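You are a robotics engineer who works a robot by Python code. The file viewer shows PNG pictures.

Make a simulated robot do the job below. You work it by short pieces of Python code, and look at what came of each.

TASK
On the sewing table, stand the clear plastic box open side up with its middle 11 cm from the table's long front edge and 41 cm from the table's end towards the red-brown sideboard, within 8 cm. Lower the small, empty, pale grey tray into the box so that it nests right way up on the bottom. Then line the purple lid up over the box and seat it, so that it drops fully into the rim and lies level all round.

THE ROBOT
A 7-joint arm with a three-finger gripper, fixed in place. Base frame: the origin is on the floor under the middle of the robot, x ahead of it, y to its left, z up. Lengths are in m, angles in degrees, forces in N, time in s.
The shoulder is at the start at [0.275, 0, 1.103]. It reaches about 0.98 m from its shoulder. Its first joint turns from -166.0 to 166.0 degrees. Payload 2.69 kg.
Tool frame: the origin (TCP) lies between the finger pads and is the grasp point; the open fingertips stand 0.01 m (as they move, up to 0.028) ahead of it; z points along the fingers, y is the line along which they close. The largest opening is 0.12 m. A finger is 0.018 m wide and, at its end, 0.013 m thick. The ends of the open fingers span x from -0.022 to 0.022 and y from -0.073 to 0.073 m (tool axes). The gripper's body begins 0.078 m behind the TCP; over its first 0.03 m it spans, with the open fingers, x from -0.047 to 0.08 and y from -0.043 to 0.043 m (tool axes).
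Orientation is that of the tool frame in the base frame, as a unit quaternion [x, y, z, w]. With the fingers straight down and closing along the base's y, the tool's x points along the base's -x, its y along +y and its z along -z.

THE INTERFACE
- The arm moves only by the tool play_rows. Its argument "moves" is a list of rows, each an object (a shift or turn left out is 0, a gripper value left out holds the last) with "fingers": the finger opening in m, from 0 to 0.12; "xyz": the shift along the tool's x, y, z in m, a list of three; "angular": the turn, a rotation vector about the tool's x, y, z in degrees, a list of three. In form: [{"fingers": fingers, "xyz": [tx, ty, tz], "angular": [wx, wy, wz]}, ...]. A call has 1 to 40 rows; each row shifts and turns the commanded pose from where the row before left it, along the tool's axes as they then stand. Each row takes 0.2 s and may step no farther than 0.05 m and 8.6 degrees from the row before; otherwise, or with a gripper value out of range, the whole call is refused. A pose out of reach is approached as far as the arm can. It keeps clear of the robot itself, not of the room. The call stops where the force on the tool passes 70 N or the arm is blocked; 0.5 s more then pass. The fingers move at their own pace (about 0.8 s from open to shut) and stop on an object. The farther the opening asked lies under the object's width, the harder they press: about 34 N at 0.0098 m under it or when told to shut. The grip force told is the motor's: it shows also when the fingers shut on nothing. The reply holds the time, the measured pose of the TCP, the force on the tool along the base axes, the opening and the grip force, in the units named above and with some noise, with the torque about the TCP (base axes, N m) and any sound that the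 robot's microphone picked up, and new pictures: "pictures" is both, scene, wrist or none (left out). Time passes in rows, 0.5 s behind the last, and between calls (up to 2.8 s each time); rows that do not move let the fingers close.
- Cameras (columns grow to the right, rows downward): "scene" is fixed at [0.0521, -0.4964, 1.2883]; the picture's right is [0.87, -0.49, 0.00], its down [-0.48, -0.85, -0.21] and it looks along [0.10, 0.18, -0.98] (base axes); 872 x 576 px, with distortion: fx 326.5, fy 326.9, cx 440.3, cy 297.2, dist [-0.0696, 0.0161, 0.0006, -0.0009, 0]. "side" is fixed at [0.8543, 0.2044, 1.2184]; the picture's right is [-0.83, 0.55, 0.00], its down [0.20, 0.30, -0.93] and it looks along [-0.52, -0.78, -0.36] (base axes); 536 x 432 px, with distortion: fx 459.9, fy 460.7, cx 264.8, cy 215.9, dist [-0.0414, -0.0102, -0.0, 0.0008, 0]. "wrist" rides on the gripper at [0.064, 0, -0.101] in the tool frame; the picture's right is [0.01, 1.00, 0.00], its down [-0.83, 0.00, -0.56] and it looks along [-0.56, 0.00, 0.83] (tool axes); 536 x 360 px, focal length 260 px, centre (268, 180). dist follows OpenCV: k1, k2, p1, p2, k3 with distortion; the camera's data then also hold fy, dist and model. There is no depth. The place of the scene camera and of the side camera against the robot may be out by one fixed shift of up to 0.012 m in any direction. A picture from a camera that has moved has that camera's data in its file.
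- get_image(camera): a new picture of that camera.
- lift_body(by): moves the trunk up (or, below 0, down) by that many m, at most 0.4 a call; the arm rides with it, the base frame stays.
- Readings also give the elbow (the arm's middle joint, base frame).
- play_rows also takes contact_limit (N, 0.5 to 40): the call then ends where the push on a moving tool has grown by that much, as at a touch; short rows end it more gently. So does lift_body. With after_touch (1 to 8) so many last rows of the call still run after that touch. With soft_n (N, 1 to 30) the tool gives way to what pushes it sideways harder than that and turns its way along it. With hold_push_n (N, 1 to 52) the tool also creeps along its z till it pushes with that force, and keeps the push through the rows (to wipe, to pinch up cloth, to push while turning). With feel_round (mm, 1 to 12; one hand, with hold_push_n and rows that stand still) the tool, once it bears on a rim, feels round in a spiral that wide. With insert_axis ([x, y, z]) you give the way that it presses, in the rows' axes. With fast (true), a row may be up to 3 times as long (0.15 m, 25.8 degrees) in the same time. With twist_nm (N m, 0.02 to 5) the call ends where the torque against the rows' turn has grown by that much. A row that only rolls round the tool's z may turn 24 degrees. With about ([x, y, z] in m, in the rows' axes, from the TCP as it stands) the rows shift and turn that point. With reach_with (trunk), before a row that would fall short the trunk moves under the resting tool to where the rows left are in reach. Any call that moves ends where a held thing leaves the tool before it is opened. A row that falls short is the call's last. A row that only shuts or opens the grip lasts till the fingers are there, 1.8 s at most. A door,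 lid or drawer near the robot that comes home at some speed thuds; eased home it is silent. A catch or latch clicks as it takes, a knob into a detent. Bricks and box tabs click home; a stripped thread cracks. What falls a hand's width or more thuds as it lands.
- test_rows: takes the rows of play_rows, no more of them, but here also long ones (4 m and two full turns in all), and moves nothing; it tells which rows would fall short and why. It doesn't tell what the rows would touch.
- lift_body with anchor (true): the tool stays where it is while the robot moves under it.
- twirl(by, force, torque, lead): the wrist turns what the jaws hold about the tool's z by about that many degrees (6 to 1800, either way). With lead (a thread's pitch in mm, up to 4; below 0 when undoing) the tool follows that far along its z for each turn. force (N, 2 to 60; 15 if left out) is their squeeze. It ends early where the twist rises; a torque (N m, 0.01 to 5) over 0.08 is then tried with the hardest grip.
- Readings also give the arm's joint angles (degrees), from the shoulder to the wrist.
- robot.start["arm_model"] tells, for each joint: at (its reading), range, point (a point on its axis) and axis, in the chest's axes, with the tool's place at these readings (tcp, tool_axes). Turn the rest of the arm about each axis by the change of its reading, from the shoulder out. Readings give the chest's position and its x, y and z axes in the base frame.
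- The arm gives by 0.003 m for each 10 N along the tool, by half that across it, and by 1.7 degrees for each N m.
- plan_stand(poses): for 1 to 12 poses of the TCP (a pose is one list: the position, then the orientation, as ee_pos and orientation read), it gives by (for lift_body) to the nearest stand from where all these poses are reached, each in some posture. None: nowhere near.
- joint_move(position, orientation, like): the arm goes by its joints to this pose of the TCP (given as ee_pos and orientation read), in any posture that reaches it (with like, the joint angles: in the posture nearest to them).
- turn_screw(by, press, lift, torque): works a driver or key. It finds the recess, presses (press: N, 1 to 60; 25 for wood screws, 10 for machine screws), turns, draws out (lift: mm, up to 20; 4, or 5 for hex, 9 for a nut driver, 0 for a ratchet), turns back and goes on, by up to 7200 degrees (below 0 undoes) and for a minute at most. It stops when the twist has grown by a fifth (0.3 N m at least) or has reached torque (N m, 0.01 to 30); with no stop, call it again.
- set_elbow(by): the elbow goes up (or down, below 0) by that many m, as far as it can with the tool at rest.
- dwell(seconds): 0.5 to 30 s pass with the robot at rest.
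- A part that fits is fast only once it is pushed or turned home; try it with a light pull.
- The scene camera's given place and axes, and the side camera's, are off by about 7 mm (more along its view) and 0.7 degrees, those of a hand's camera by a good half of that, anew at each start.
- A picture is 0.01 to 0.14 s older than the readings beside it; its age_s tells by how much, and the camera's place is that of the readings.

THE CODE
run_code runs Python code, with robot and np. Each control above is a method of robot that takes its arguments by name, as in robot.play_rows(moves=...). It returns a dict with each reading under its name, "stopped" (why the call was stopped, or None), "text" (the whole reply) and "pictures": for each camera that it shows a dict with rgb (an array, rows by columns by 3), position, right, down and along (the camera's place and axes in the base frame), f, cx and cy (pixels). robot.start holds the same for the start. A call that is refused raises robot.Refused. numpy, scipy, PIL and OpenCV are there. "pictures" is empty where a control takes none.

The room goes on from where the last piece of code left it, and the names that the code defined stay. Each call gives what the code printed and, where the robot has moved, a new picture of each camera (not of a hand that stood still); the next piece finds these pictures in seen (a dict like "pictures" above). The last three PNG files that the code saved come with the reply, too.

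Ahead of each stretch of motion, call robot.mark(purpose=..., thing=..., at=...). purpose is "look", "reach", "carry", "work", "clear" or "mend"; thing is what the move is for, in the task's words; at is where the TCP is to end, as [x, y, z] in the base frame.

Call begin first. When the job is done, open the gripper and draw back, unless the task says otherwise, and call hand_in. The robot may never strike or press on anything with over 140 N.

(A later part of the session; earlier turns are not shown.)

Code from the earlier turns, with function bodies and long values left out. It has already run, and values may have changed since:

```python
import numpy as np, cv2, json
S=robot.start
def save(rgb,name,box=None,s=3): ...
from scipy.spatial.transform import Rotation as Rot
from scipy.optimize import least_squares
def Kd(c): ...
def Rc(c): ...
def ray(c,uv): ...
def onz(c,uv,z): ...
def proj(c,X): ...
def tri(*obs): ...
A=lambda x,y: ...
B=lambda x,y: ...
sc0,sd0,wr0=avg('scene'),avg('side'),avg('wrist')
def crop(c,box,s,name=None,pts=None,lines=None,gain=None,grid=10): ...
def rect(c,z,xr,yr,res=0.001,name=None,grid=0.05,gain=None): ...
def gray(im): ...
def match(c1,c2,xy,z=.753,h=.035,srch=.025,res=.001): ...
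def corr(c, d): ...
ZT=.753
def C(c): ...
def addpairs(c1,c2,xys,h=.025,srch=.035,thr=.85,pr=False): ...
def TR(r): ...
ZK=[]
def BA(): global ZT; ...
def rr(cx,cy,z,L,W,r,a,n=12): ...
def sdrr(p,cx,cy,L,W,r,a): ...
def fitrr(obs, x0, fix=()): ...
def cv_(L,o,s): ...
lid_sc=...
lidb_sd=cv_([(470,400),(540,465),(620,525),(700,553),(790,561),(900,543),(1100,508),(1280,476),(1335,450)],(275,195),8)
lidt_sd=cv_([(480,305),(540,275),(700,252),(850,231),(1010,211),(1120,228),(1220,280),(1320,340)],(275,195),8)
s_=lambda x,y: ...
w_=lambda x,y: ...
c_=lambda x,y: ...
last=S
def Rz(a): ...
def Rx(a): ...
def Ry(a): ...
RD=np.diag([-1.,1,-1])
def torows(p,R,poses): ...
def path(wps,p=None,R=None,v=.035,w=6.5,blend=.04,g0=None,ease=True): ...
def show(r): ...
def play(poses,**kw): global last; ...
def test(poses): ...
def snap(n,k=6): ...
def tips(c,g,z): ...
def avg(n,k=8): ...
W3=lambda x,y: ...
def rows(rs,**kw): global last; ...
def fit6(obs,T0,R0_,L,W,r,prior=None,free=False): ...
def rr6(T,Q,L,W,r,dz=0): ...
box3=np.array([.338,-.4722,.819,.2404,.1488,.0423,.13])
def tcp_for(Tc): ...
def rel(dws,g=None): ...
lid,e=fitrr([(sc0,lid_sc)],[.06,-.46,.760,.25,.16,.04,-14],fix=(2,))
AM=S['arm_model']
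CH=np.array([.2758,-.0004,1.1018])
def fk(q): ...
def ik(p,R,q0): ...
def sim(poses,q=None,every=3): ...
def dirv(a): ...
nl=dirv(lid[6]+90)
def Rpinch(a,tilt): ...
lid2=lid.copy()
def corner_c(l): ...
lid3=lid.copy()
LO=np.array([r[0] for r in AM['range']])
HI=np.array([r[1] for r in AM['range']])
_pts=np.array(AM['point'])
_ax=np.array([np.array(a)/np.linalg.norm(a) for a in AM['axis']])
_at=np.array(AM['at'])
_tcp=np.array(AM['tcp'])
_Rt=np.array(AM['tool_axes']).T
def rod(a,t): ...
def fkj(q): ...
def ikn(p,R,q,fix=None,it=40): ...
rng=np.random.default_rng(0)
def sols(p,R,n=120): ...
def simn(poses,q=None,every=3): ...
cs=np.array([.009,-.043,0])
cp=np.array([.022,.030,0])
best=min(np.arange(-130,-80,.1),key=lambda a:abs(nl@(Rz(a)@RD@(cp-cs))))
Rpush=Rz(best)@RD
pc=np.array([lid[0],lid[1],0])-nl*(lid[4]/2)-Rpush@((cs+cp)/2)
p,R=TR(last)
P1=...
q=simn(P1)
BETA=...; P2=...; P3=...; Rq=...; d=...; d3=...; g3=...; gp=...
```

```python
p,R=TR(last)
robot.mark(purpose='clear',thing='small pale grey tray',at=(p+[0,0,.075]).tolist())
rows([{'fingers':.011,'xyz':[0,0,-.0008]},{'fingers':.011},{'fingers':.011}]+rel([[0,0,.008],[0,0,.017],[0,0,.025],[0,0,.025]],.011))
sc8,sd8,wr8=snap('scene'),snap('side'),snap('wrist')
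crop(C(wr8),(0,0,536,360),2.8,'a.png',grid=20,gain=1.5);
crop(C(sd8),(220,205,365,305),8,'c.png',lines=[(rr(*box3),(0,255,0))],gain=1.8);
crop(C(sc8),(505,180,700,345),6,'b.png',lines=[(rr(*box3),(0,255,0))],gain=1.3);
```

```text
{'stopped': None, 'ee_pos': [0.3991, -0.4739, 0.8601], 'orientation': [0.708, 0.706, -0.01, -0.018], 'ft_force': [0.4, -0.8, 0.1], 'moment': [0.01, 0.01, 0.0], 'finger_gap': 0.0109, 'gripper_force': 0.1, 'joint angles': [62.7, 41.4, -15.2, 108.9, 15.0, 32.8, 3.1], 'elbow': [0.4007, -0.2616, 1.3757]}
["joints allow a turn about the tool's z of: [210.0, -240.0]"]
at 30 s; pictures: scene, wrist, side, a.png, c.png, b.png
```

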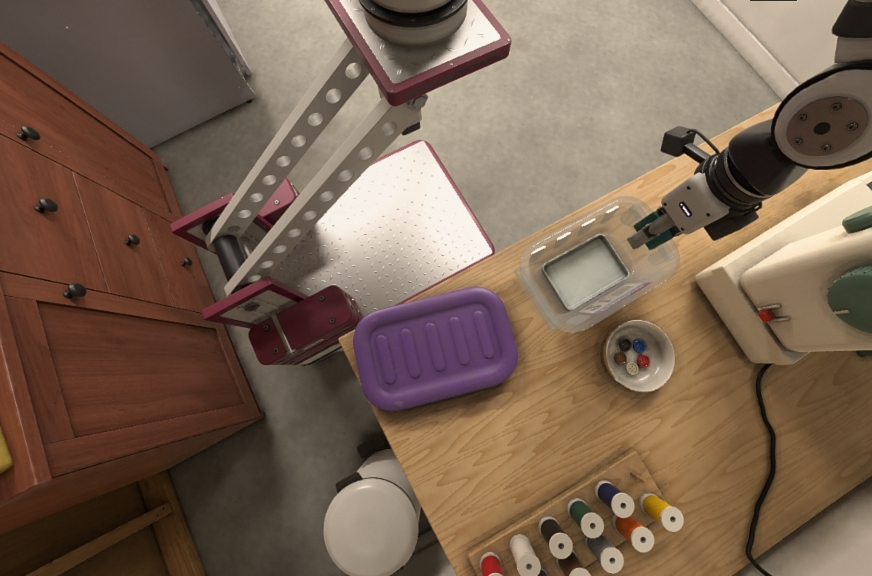

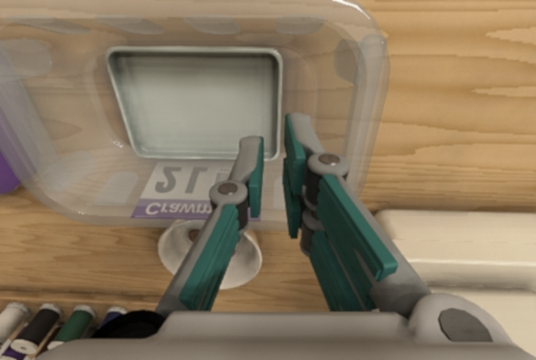

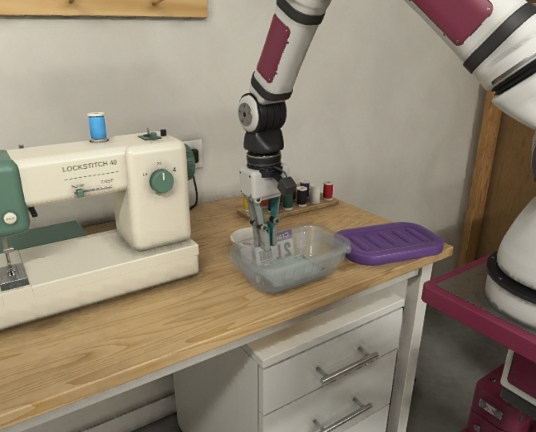

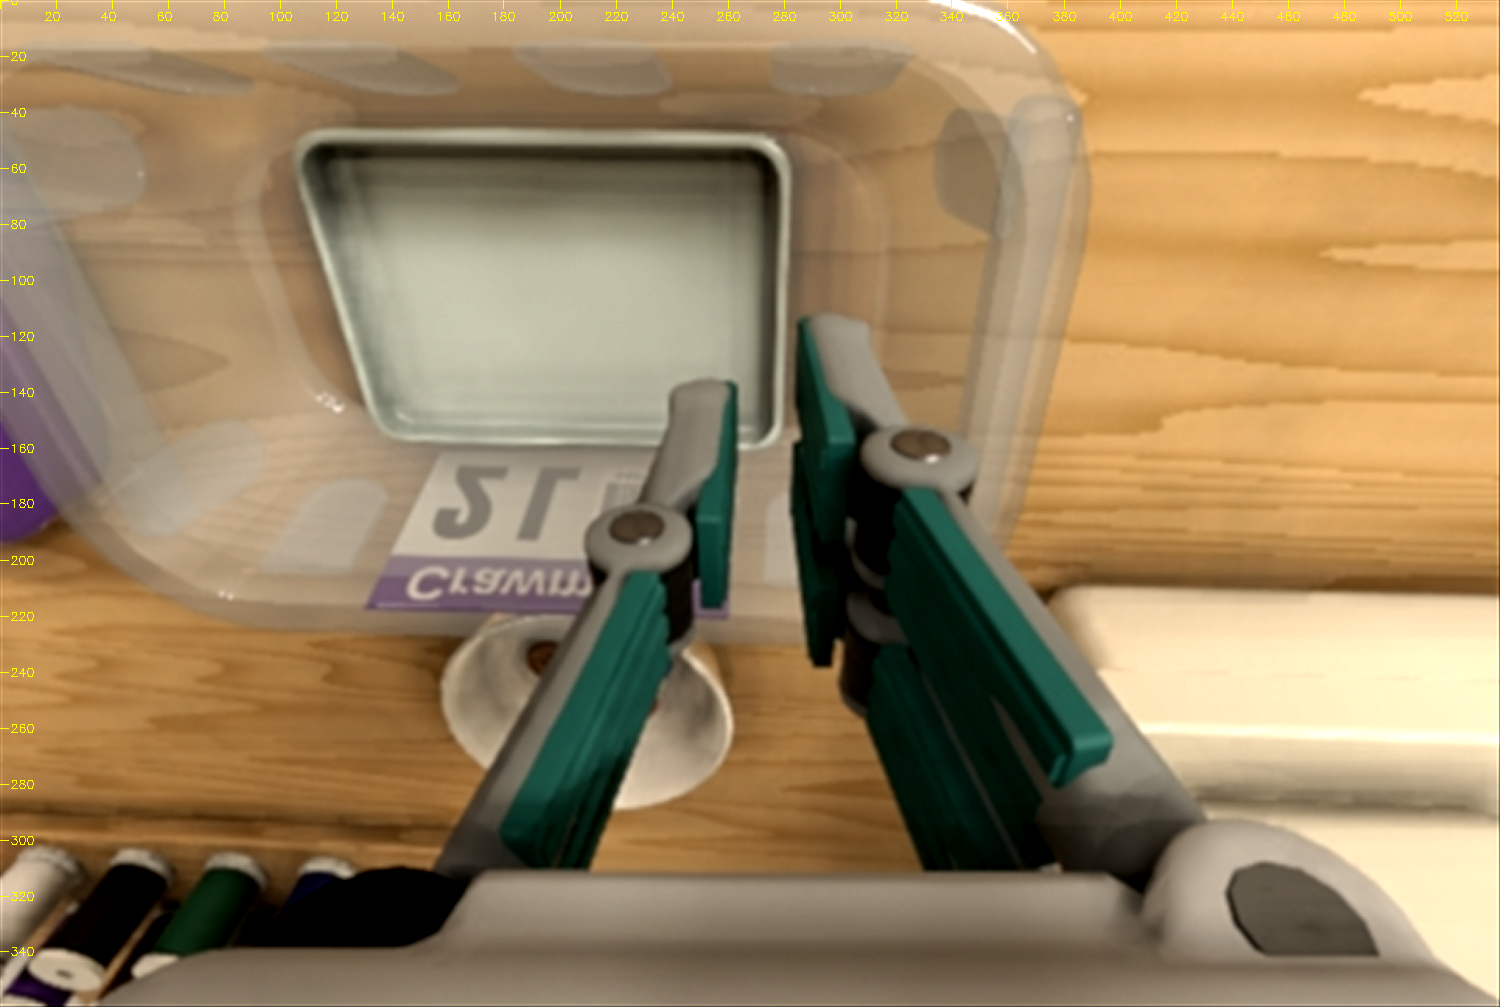

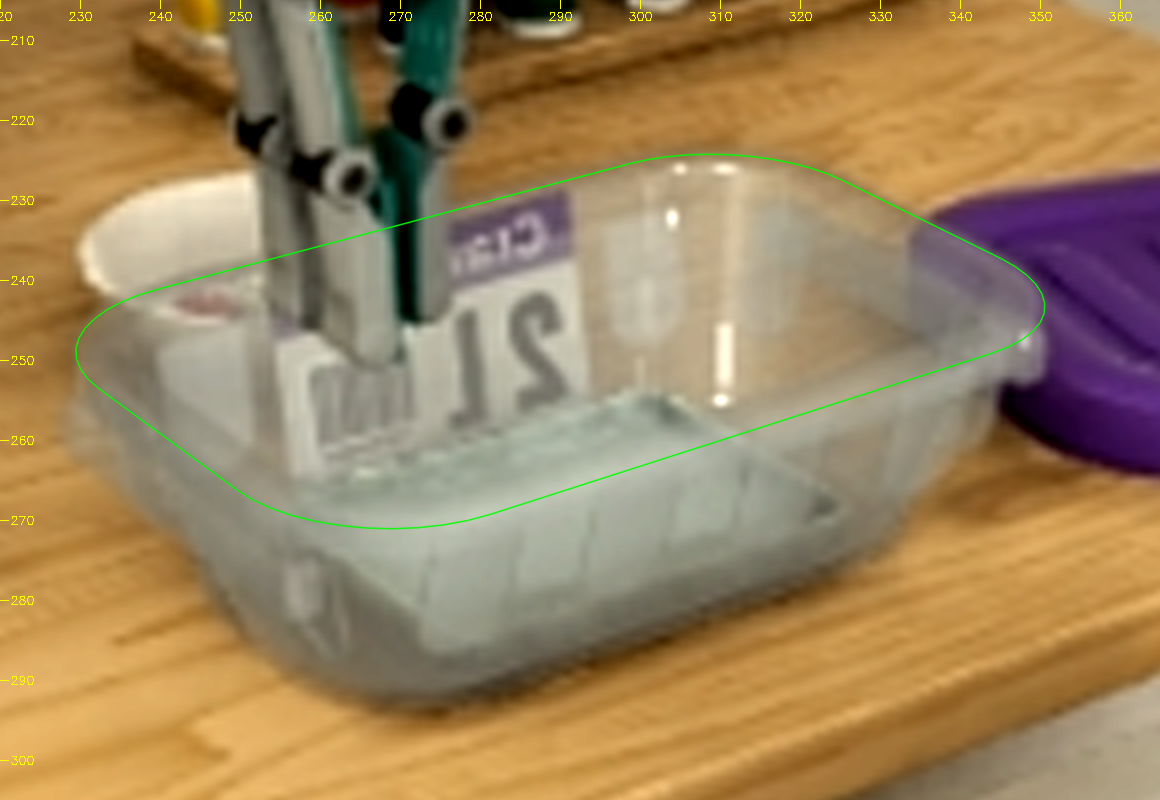

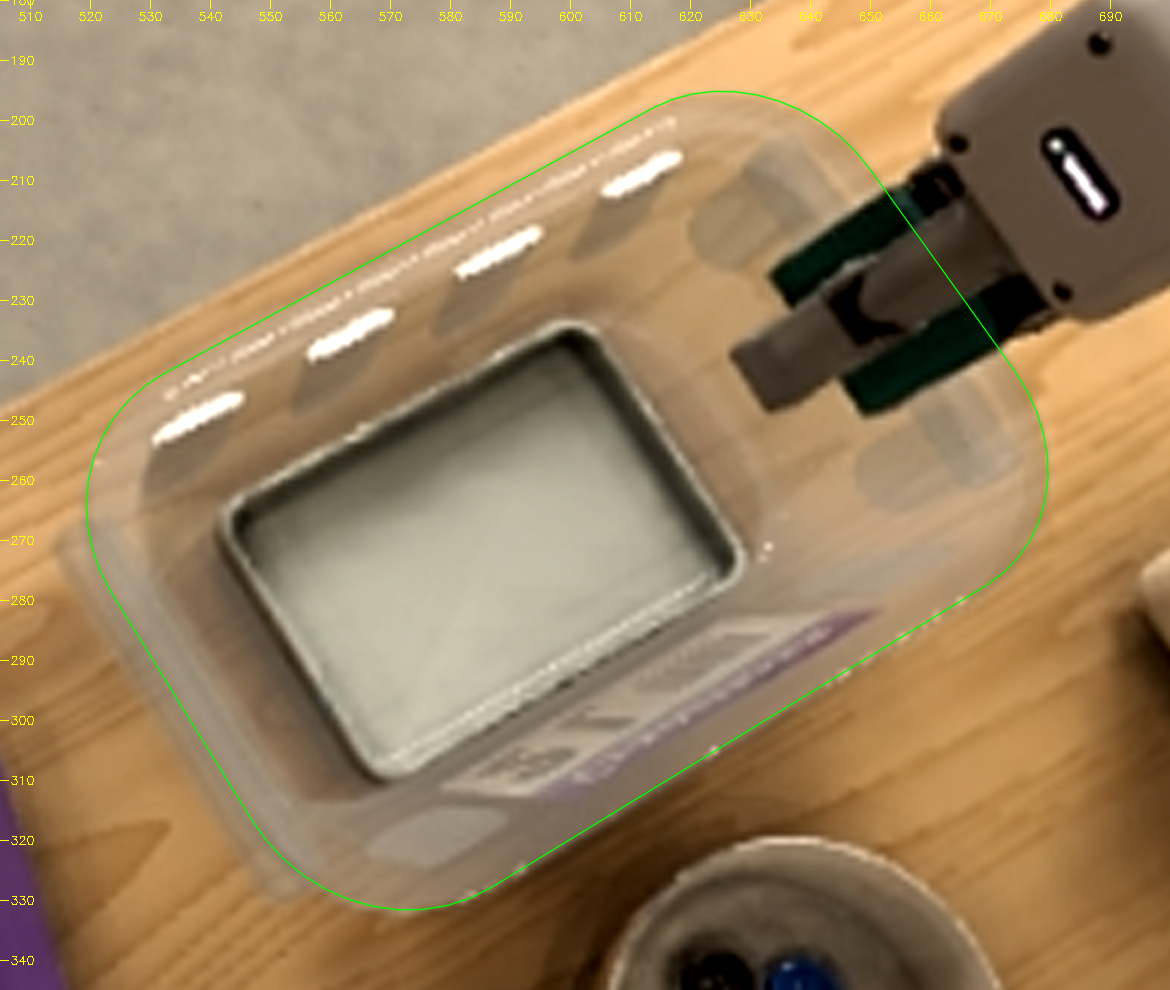

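```python
t_w=[W3(*u) for u in [(295,160),(303,138),(330,129),(540,129),(760,131),(783,143),(792,175),(788,300),(783,425),(772,443),(750,448),(560,444),(405,441),(380,432),(368,410),(330,285)]]
t_s=cv_([(220,525),(232,503),(390,413),(548,325),(572,319),(597,333),(670,440),(740,543),(746,563),(735,582),(570,680),(405,778),(385,781),(366,770)],(505,180),6)
T8,Q8,e=fit6([(wr8,t_w),(sc8,t_s)],np.array([.337,-.472,.764]),np.eye(3),.1288,.0895,.0101)
print(T8,Rot.from_matrix(Q8).as_euler('ZYX',degrees=True),e)
T8,Q8,e=fit6([(wr8,t_w)],np.array([.337,-.472,.764]),np.eye(3),.1288,.0895,.0101)
print(T8,Rot.from_matrix(Q8).as_euler('ZYX',degrees=True),e)
```

```text
[ 0.3385 -0.4719  0.762 ] [-0.0651 -0.0758 -0.2974] 0.0010699924897644285
[ 0.3396 -0.4704  0.7629] [-0.4609  1.3343 -0.9264] 0.00032070082602578194
at 30 s; pictures: none, as the robot has not moved
```

```python
p,R=TR(last)
robot.mark(purpose='reach',thing='purple lid',at=(pc-nl*.01).tolist())
play(path([(np.array([.33,-.51,.872]),Rz(-94)@RD,.06),(np.array([.19,-.57,.865]),Rz(-103)@RD,.06),(pc-nl*.016+[.008,0,.04],Rpush,.06),(pc-nl*.01,Rpush,.06)],blend=.025))
sc9,sd9,wr9=snap('scene'),snap('side'),snap('wrist')
crop(C(wr9),(0,0,536,360),2.8,'a.png',grid=20,gain=1.5,lines=[(rr(*lid),(0,255,0))]);
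```

```text
{'stopped': None, 'ee_pos': [0.0327, -0.565, 0.7809], 'orientation': [0.841, 0.54, 0.002, 0.0], 'ft_force': [-0.5, 0.3, 0.6], 'moment': [0.02, -0.01, -0.02], 'finger_gap': 0.0594, 'gripper_force': 0.0, 'joint angles': [103.4, 62.0, -16.4, 79.6, 22.2, 41.7, -13.6], 'elbow': [0.1788, -0.3507, 1.2552]}
["joints allow a turn about the tool's z of: [210.0, -210.0]"]
at 34 s; pictures: scene, wrist, side, a.png
```

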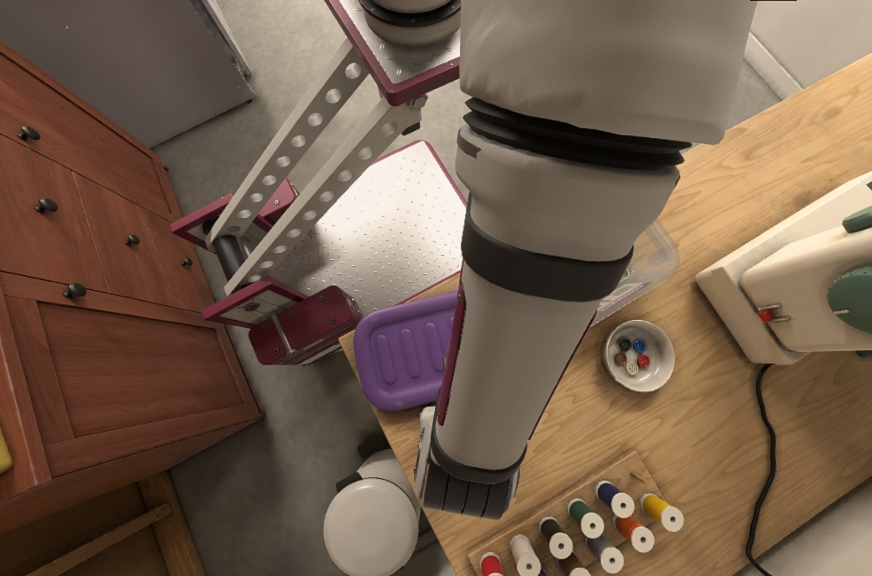

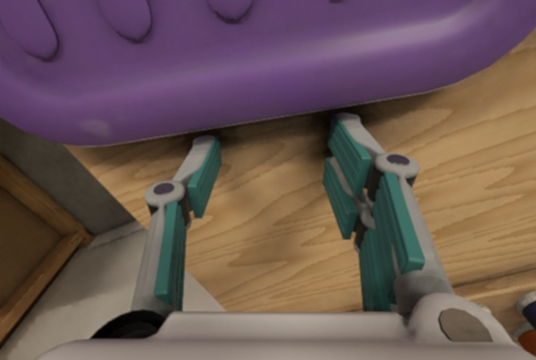

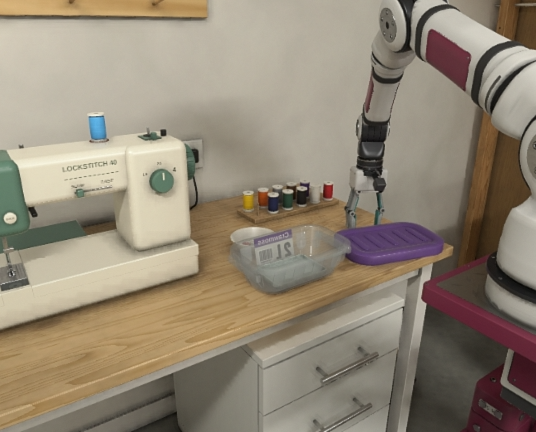

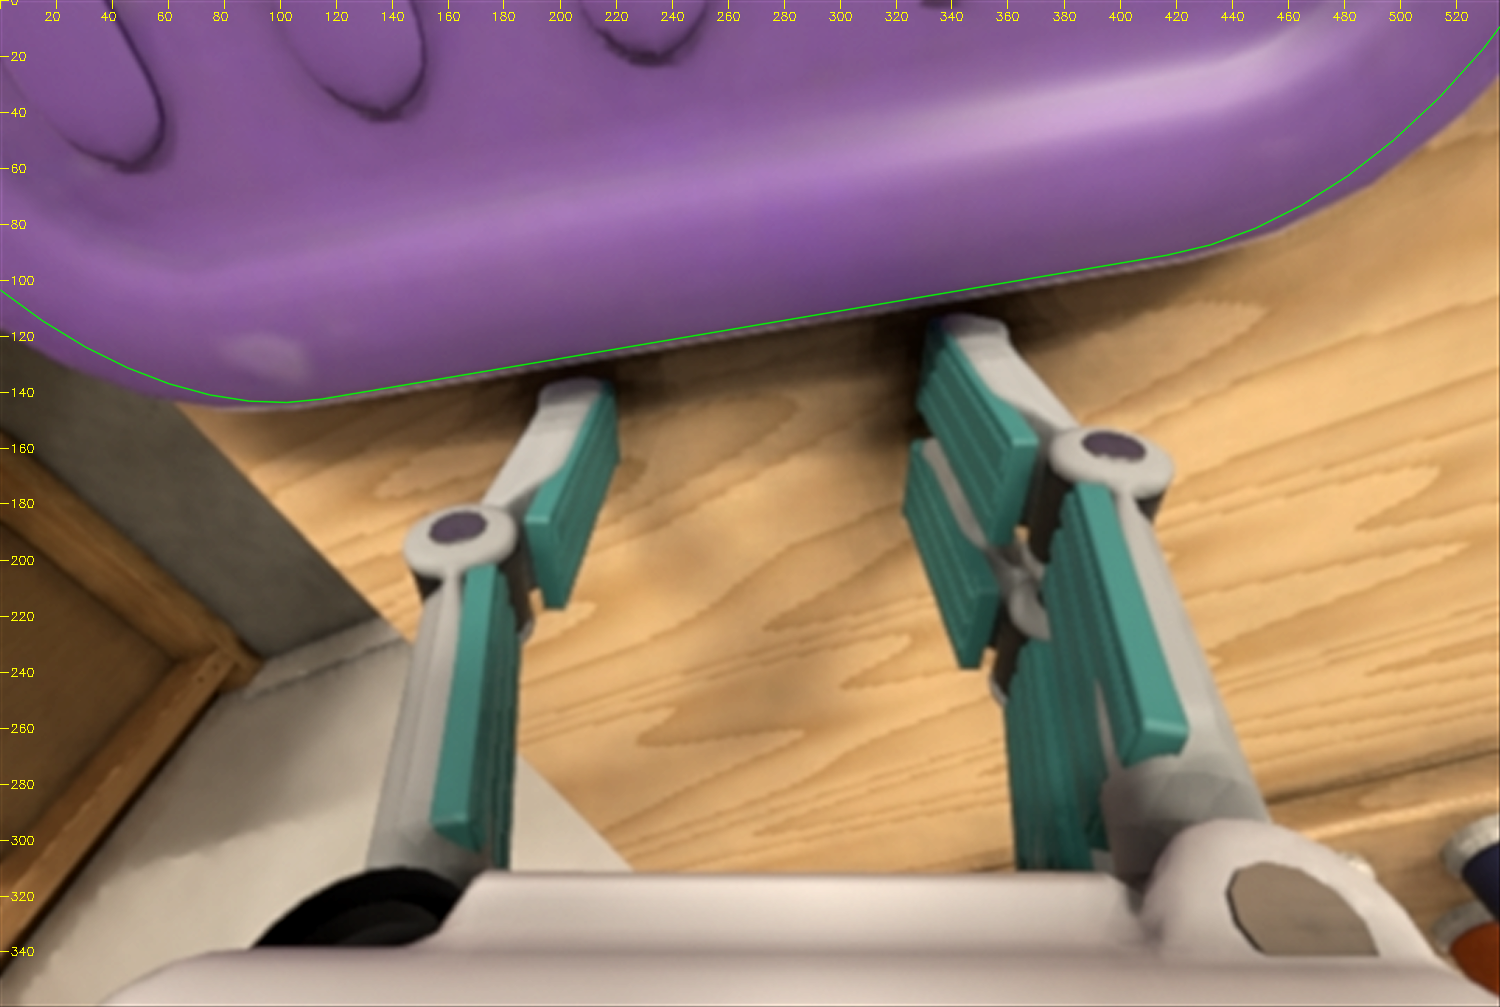

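```python
robot.mark(purpose='work',thing='purple lid',at=(pc+nl*.03).tolist())
rows(rel([nl*s for s in(.005,.005,.005,.006,.006,.006,.004,.003)]),contact_limit=8)
sc10,sd10,wr10=snap('scene'),snap('side'),snap('wrist')
crop(C(wr10),(0,0,536,360),2.2,'a.png',grid=20,gain=1.5,lines=[(rr(*lid2),(0,255,0))]);
crop(C(sd10),(320,195,470,285),9,'b.png',gain=1.5,lines=[(rr(*lid2),(0,255,0))]);
```

```text
{'stopped': None, 'ee_pos': [0.0429, -0.5244, 0.7826], 'orientation': [0.841, 0.54, 0.001, 0.0], 'ft_force': [0.2, -0.1, -0.1], 'moment': [-0.03, 0.0, -0.04], 'finger_gap': 0.0594, 'gripper_force': 0.1, 'joint angles': [103.6, 57.7, -15.4, 89.8, 22.8, 35.6, -16.2], 'elbow': [0.1822, -0.3399, 1.284]}
["joints allow a turn about the tool's z of: [220.0, -220.0]"]
at 36 s; pictures: scene, wrist, side, a.png, b.png
```

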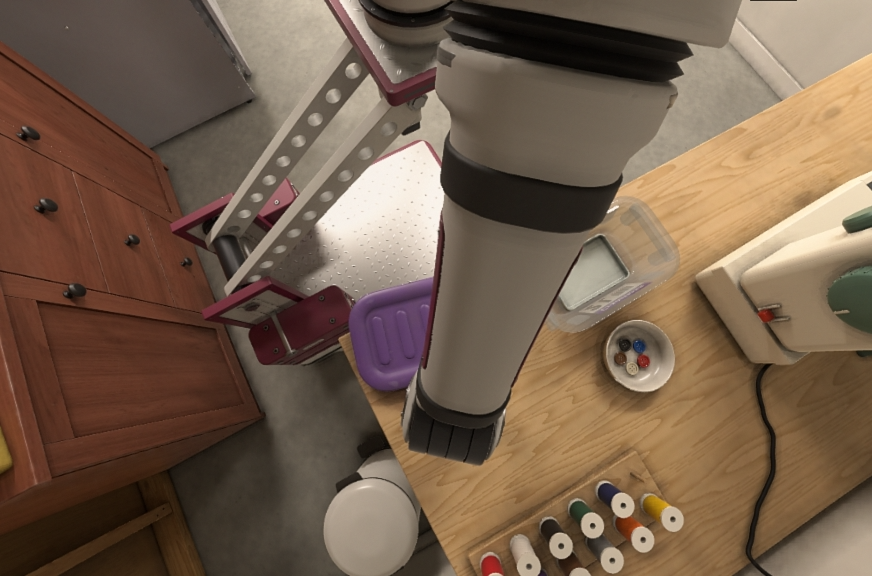

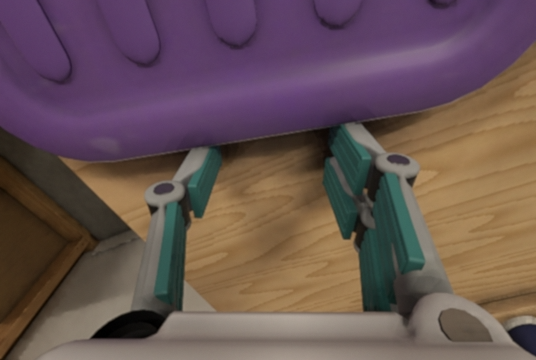

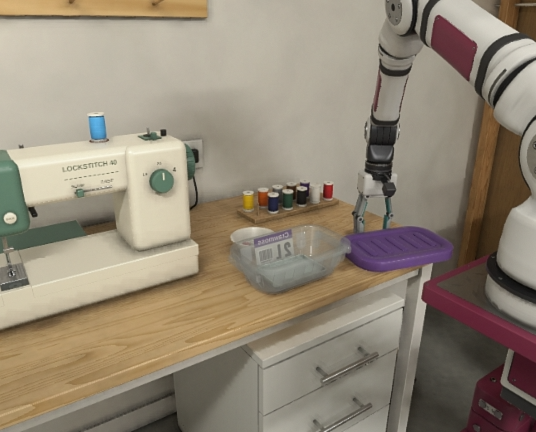

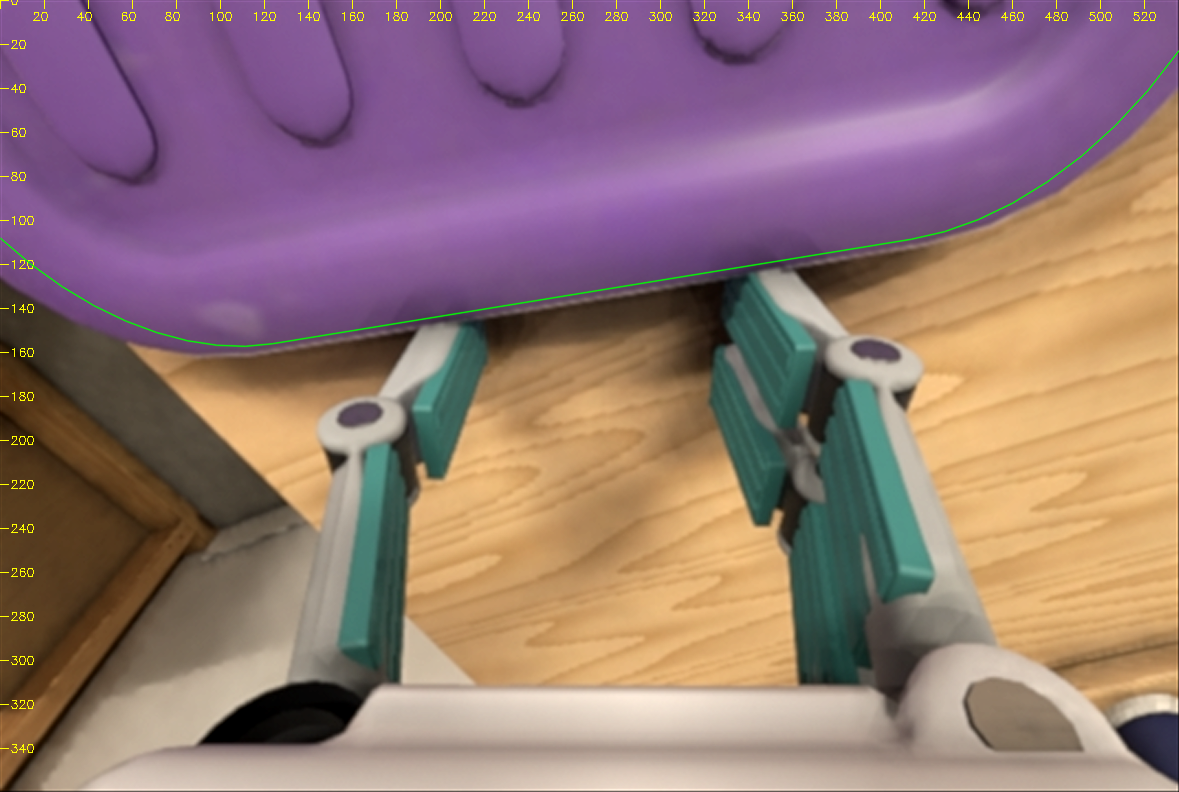

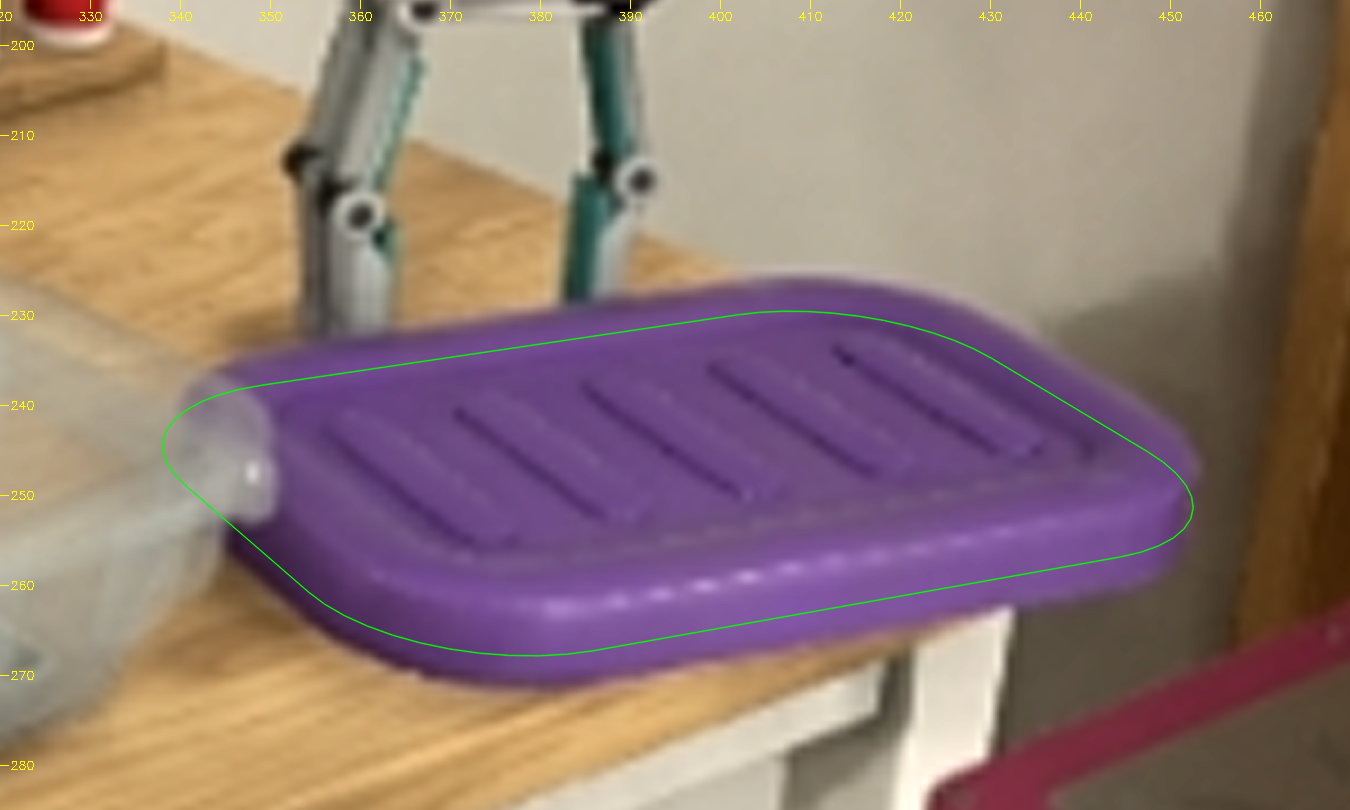

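```python
BETA=-49
d=dirv(lid[6]+BETA); Rq=Rpinch(lid[6]+BETA,2)
gp=corner_c(lid2)-d*(lid[5]-.018+.028); gp[2]=ZT+.012
p,R=TR(last)
P2=path([(p-nl*.006+[0,0,.055],Rpush,.06),(gp-d*.045+[0,0,.075],Rpinch(lid[6]+BETA,6),.06),(gp-d*.04,Rq,.06)],w=7.5,blend=.025)
HP=np.array([[x,y,z] for x in(-.022,.022) for y in(-.043,.043) for z in(.028,-.03)]+[[x,y,z] for x in(-.047,.08) for y in(-.045,.045) for z in(-.078,-.13)])
for q_,Q_,g_ in P2:
    X=HP@Q_.T+q_; over=(sdrr(X,*lid2[[0,1,3,4,5,6]])<.004)|((X[:,1]<-.365)&(X[:,0]>-.08))
    print(q_.round(3),X[over,2].min().round(3) if over.any() else None,end=' | ')
print(len(P2))
r=test(P2)
if 'every row' in r['text']:
    robot.mark(purpose='reach',thing='purple lid',at=gp.tolist())
    play(P2)
    sc11,sd11,wr11=snap('scene'),snap('side'),snap('wrist')
    crop(C(wr11),(0,0,536,360),2.6,'a.png',grid=20,gain=1.3,lines=[(rr(*lid2),(0,255,0))]);
    crop(C(sc11),(300,200,560,420),5,'b.png',gain=1.3,lines=[(rr(*lid2),(0,255,0))]);
```

```text
[ 0.043 -0.526  0.796] 0.768 | [ 0.042 -0.528  0.821] 0.793 | [ 0.039 -0.523  0.837] 0.807 | [ 0.035 -0.512  0.838] 0.805 | [ 0.03  -0.5    0.837] 0.801 | [ 0.026 -0.488  0.837] 0.798 | [ 0.021 -0.476  0.837] 0.795 | [ 0.017 -0.465  0.837] 0.793 | [ 0.013 -0.453  0.837] 0.79 | [ 0.008 -0.441  0.837] 0.788 | [ 0.004 -0.429  0.837] 0.786 | [-0.    -0.417  0.837] 0.784 | [-0.005 -0.405  0.837] 0.783 | [-0.009 -0.393  0.837] 0.782 | [-0.014 -0.382  0.837] 0.781 | [-0.018 -0.37   0.837] 0.781 | [-0.022 -0.358  0.837] 0.782 | [-0.027 -0.346  0.837] 0.782 | [-0.031 -0.334  0.837] 0.783 | [-0.035 -0.322  0.837] 0.795 | [-0.04  -0.311  0.837] 0.877 | [-0.044 -0.299  0.837] None | [-0.047 -0.29   0.829] None | [-0.047 -0.289  0.801] None | [-0.047 -0.291  0.775] None | [-0.046 -0.292  0.762] None | 26
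every row is in reach
{'stopped': None, 'ee_pos': [-0.0446, -0.2929, 0.7603], 'orientation': [-0.165, 0.699, -0.678, 0.157], 'ft_force': [-0.2, -0.3, -0.9], 'moment': [-0.01, -0.01, 0.01], 'finger_gap': 0.0594, 'gripper_force': 0.0, 'joint angles': [155.8, 84.2, -15.0, 97.7, -94.1, -103.0, -92.8], 'elbow': [-0.0879, -0.154, 1.1054]}
["joints allow a turn about the tool's z of: [260.0, -80.0]"]
at 41 s; pictures: scene, wrist, side, a.png, b.png
```

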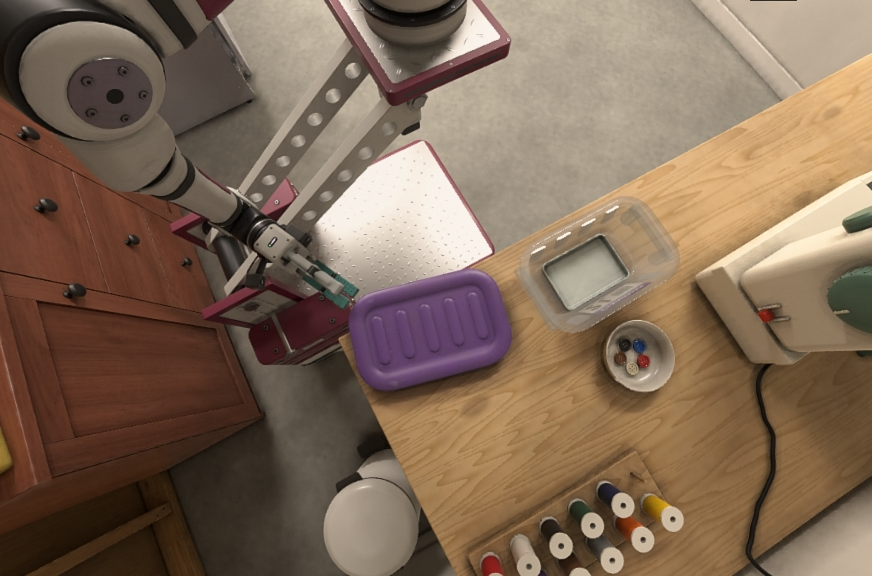

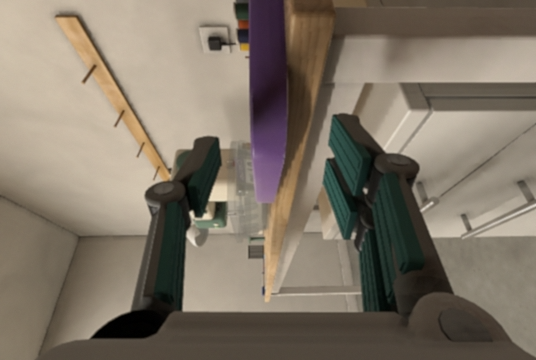

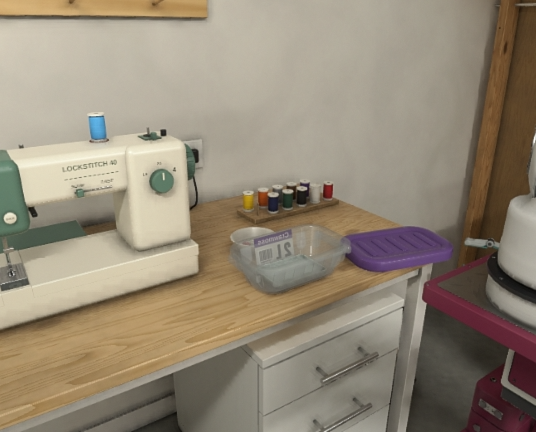

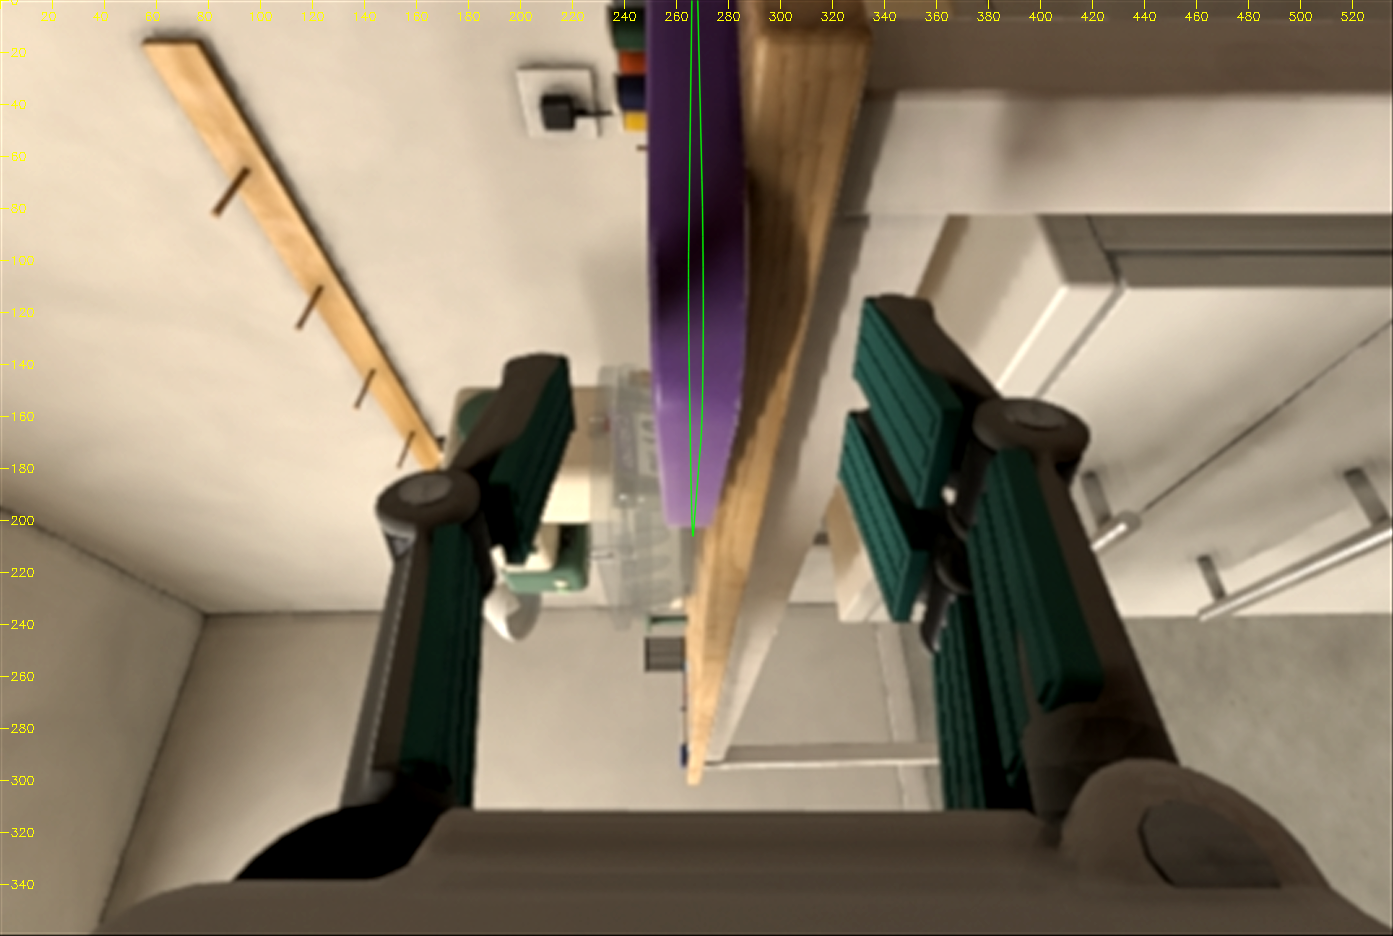

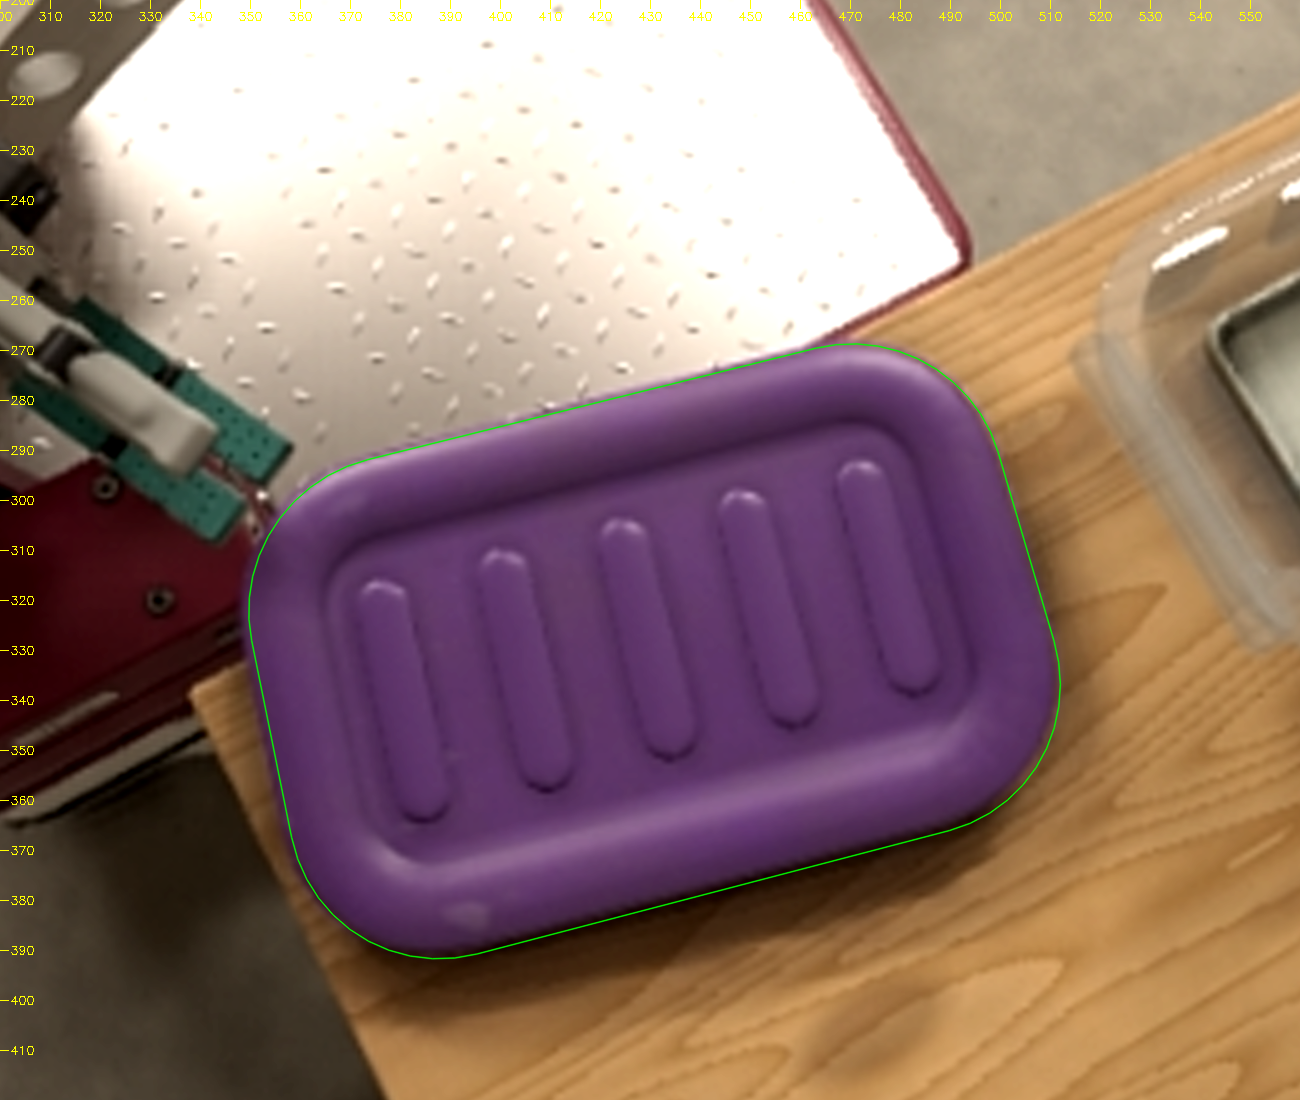

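```python
def purple_edge(c,box=None):
    im=c['rgb'].astype(np.float32); s=4
    f=(im[...,2]-im[...,1])/(im.sum(2)+30)
    f=cv2.resize(f,None,fx=s,fy=s,interpolation=cv2.INTER_CUBIC)
    m=((f>.035)).astype(np.uint8); m=cv2.morphologyEx(m,cv2.MORPH_OPEN,np.ones((9,9),np.uint8))
    cs_,_=cv2.findContours(m,cv2.RETR_EXTERNAL,cv2.CHAIN_APPROX_NONE)
    k=max(cs_,key=cv2.contourArea)[:,0].astype(float)
    return (k+.5)/s-.5
E=purple_edge(sc11)[::12]
lid2,e=fitrr([(sc11,E)],lid2,fix=(2,)); print(lid2,e)
print(fitrr([(sc0,purple_edge(sc0)[::12])],lid,fix=(2,)))
gp=corner_c(lid2)-d*(lid2[5]-.018+.028); gp[2]=.7622
print(gp,[ (gp+Rq@np.array([x,.02,.028])).round(4) for x in(-.022,.022)])
```

```text
[  0.0621  -0.4289   0.76     0.253    0.1611   0.0499 -14.5298] 0.0008096373236393738
(array([  0.0553,  -0.4599,   0.76  ,   0.252 ,   0.1611,   0.0495, -15.0101]), np.float64(0.0006189634419520166))
[-0.031  -0.3264  0.7622] [array([ 0.0009, -0.341 ,  0.7412]), array([-0.0385, -0.3606,  0.7412])]
at 41 s; pictures: none, as the robot has not moved
```

```python
p,R=TR(last)
play([(p+(gp-p)*s,Rq,.045) for s in(.2,.5,.78,.93,1)],contact_limit=6)
if not last['stopped']:
    rows([{'fingers':.032},{'fingers':0.0},{'fingers':0.0},{'fingers':0.0}])
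sc12,sd12,wr12=snap('scene'),snap('side'),snap('wrist')
crop(C(wr12),(130,0,430,300),4,'a.png',grid=20,gain=1.3);
crop(C(sc12),(300,200,560,420),5,'b.png',gain=1.3,lines=[(rr(*lid2),(0,255,0))]);
crop(C(sd12),(330,195,500,285),8,'c.png',gain=1.3);
```

```text
{'stopped': None, 'ee_pos': [-0.0316, -0.3235, 0.7625], 'orientation': [-0.162, 0.702, -0.675, 0.159], 'ft_force': [0.5, -0.3, -0.1], 'moment': [0.02, 0.01, 0.0], 'finger_gap': 0.0447, 'gripper_force': 0.1, 'joint angles': [152.7, 83.2, -12.9, 99.1, -91.0, -100.7, -92.0], 'elbow': [-0.0804, -0.1751, 1.1156]}
["joints allow a turn about the tool's z of: [260.0, -80.0]"]
{'stopped': None, 'ee_pos': [-0.0317, -0.3232, 0.7624], 'orientation': [-0.162, 0.702, -0.675, 0.159], 'ft_force': [-0.3, 0.0, 0.3], 'moment': [0.01, -0.01, 0.01], 'finger_gap': 0.0159, 'gripper_force': 33.7, 'joint angles': [152.8, 83.2, -13.0, 99.2, -91.0, -100.7, -92.0], 'elbow': [-0.0802, -0.1707, 1.1128]}
['mean force: [0.05, -0.14, 0.14]', "joints allow a turn about the tool's z of: [260.0, -80.0]"]
at 45 s; pictures: scene, wrist, side, a.png, b.png, c.png
```

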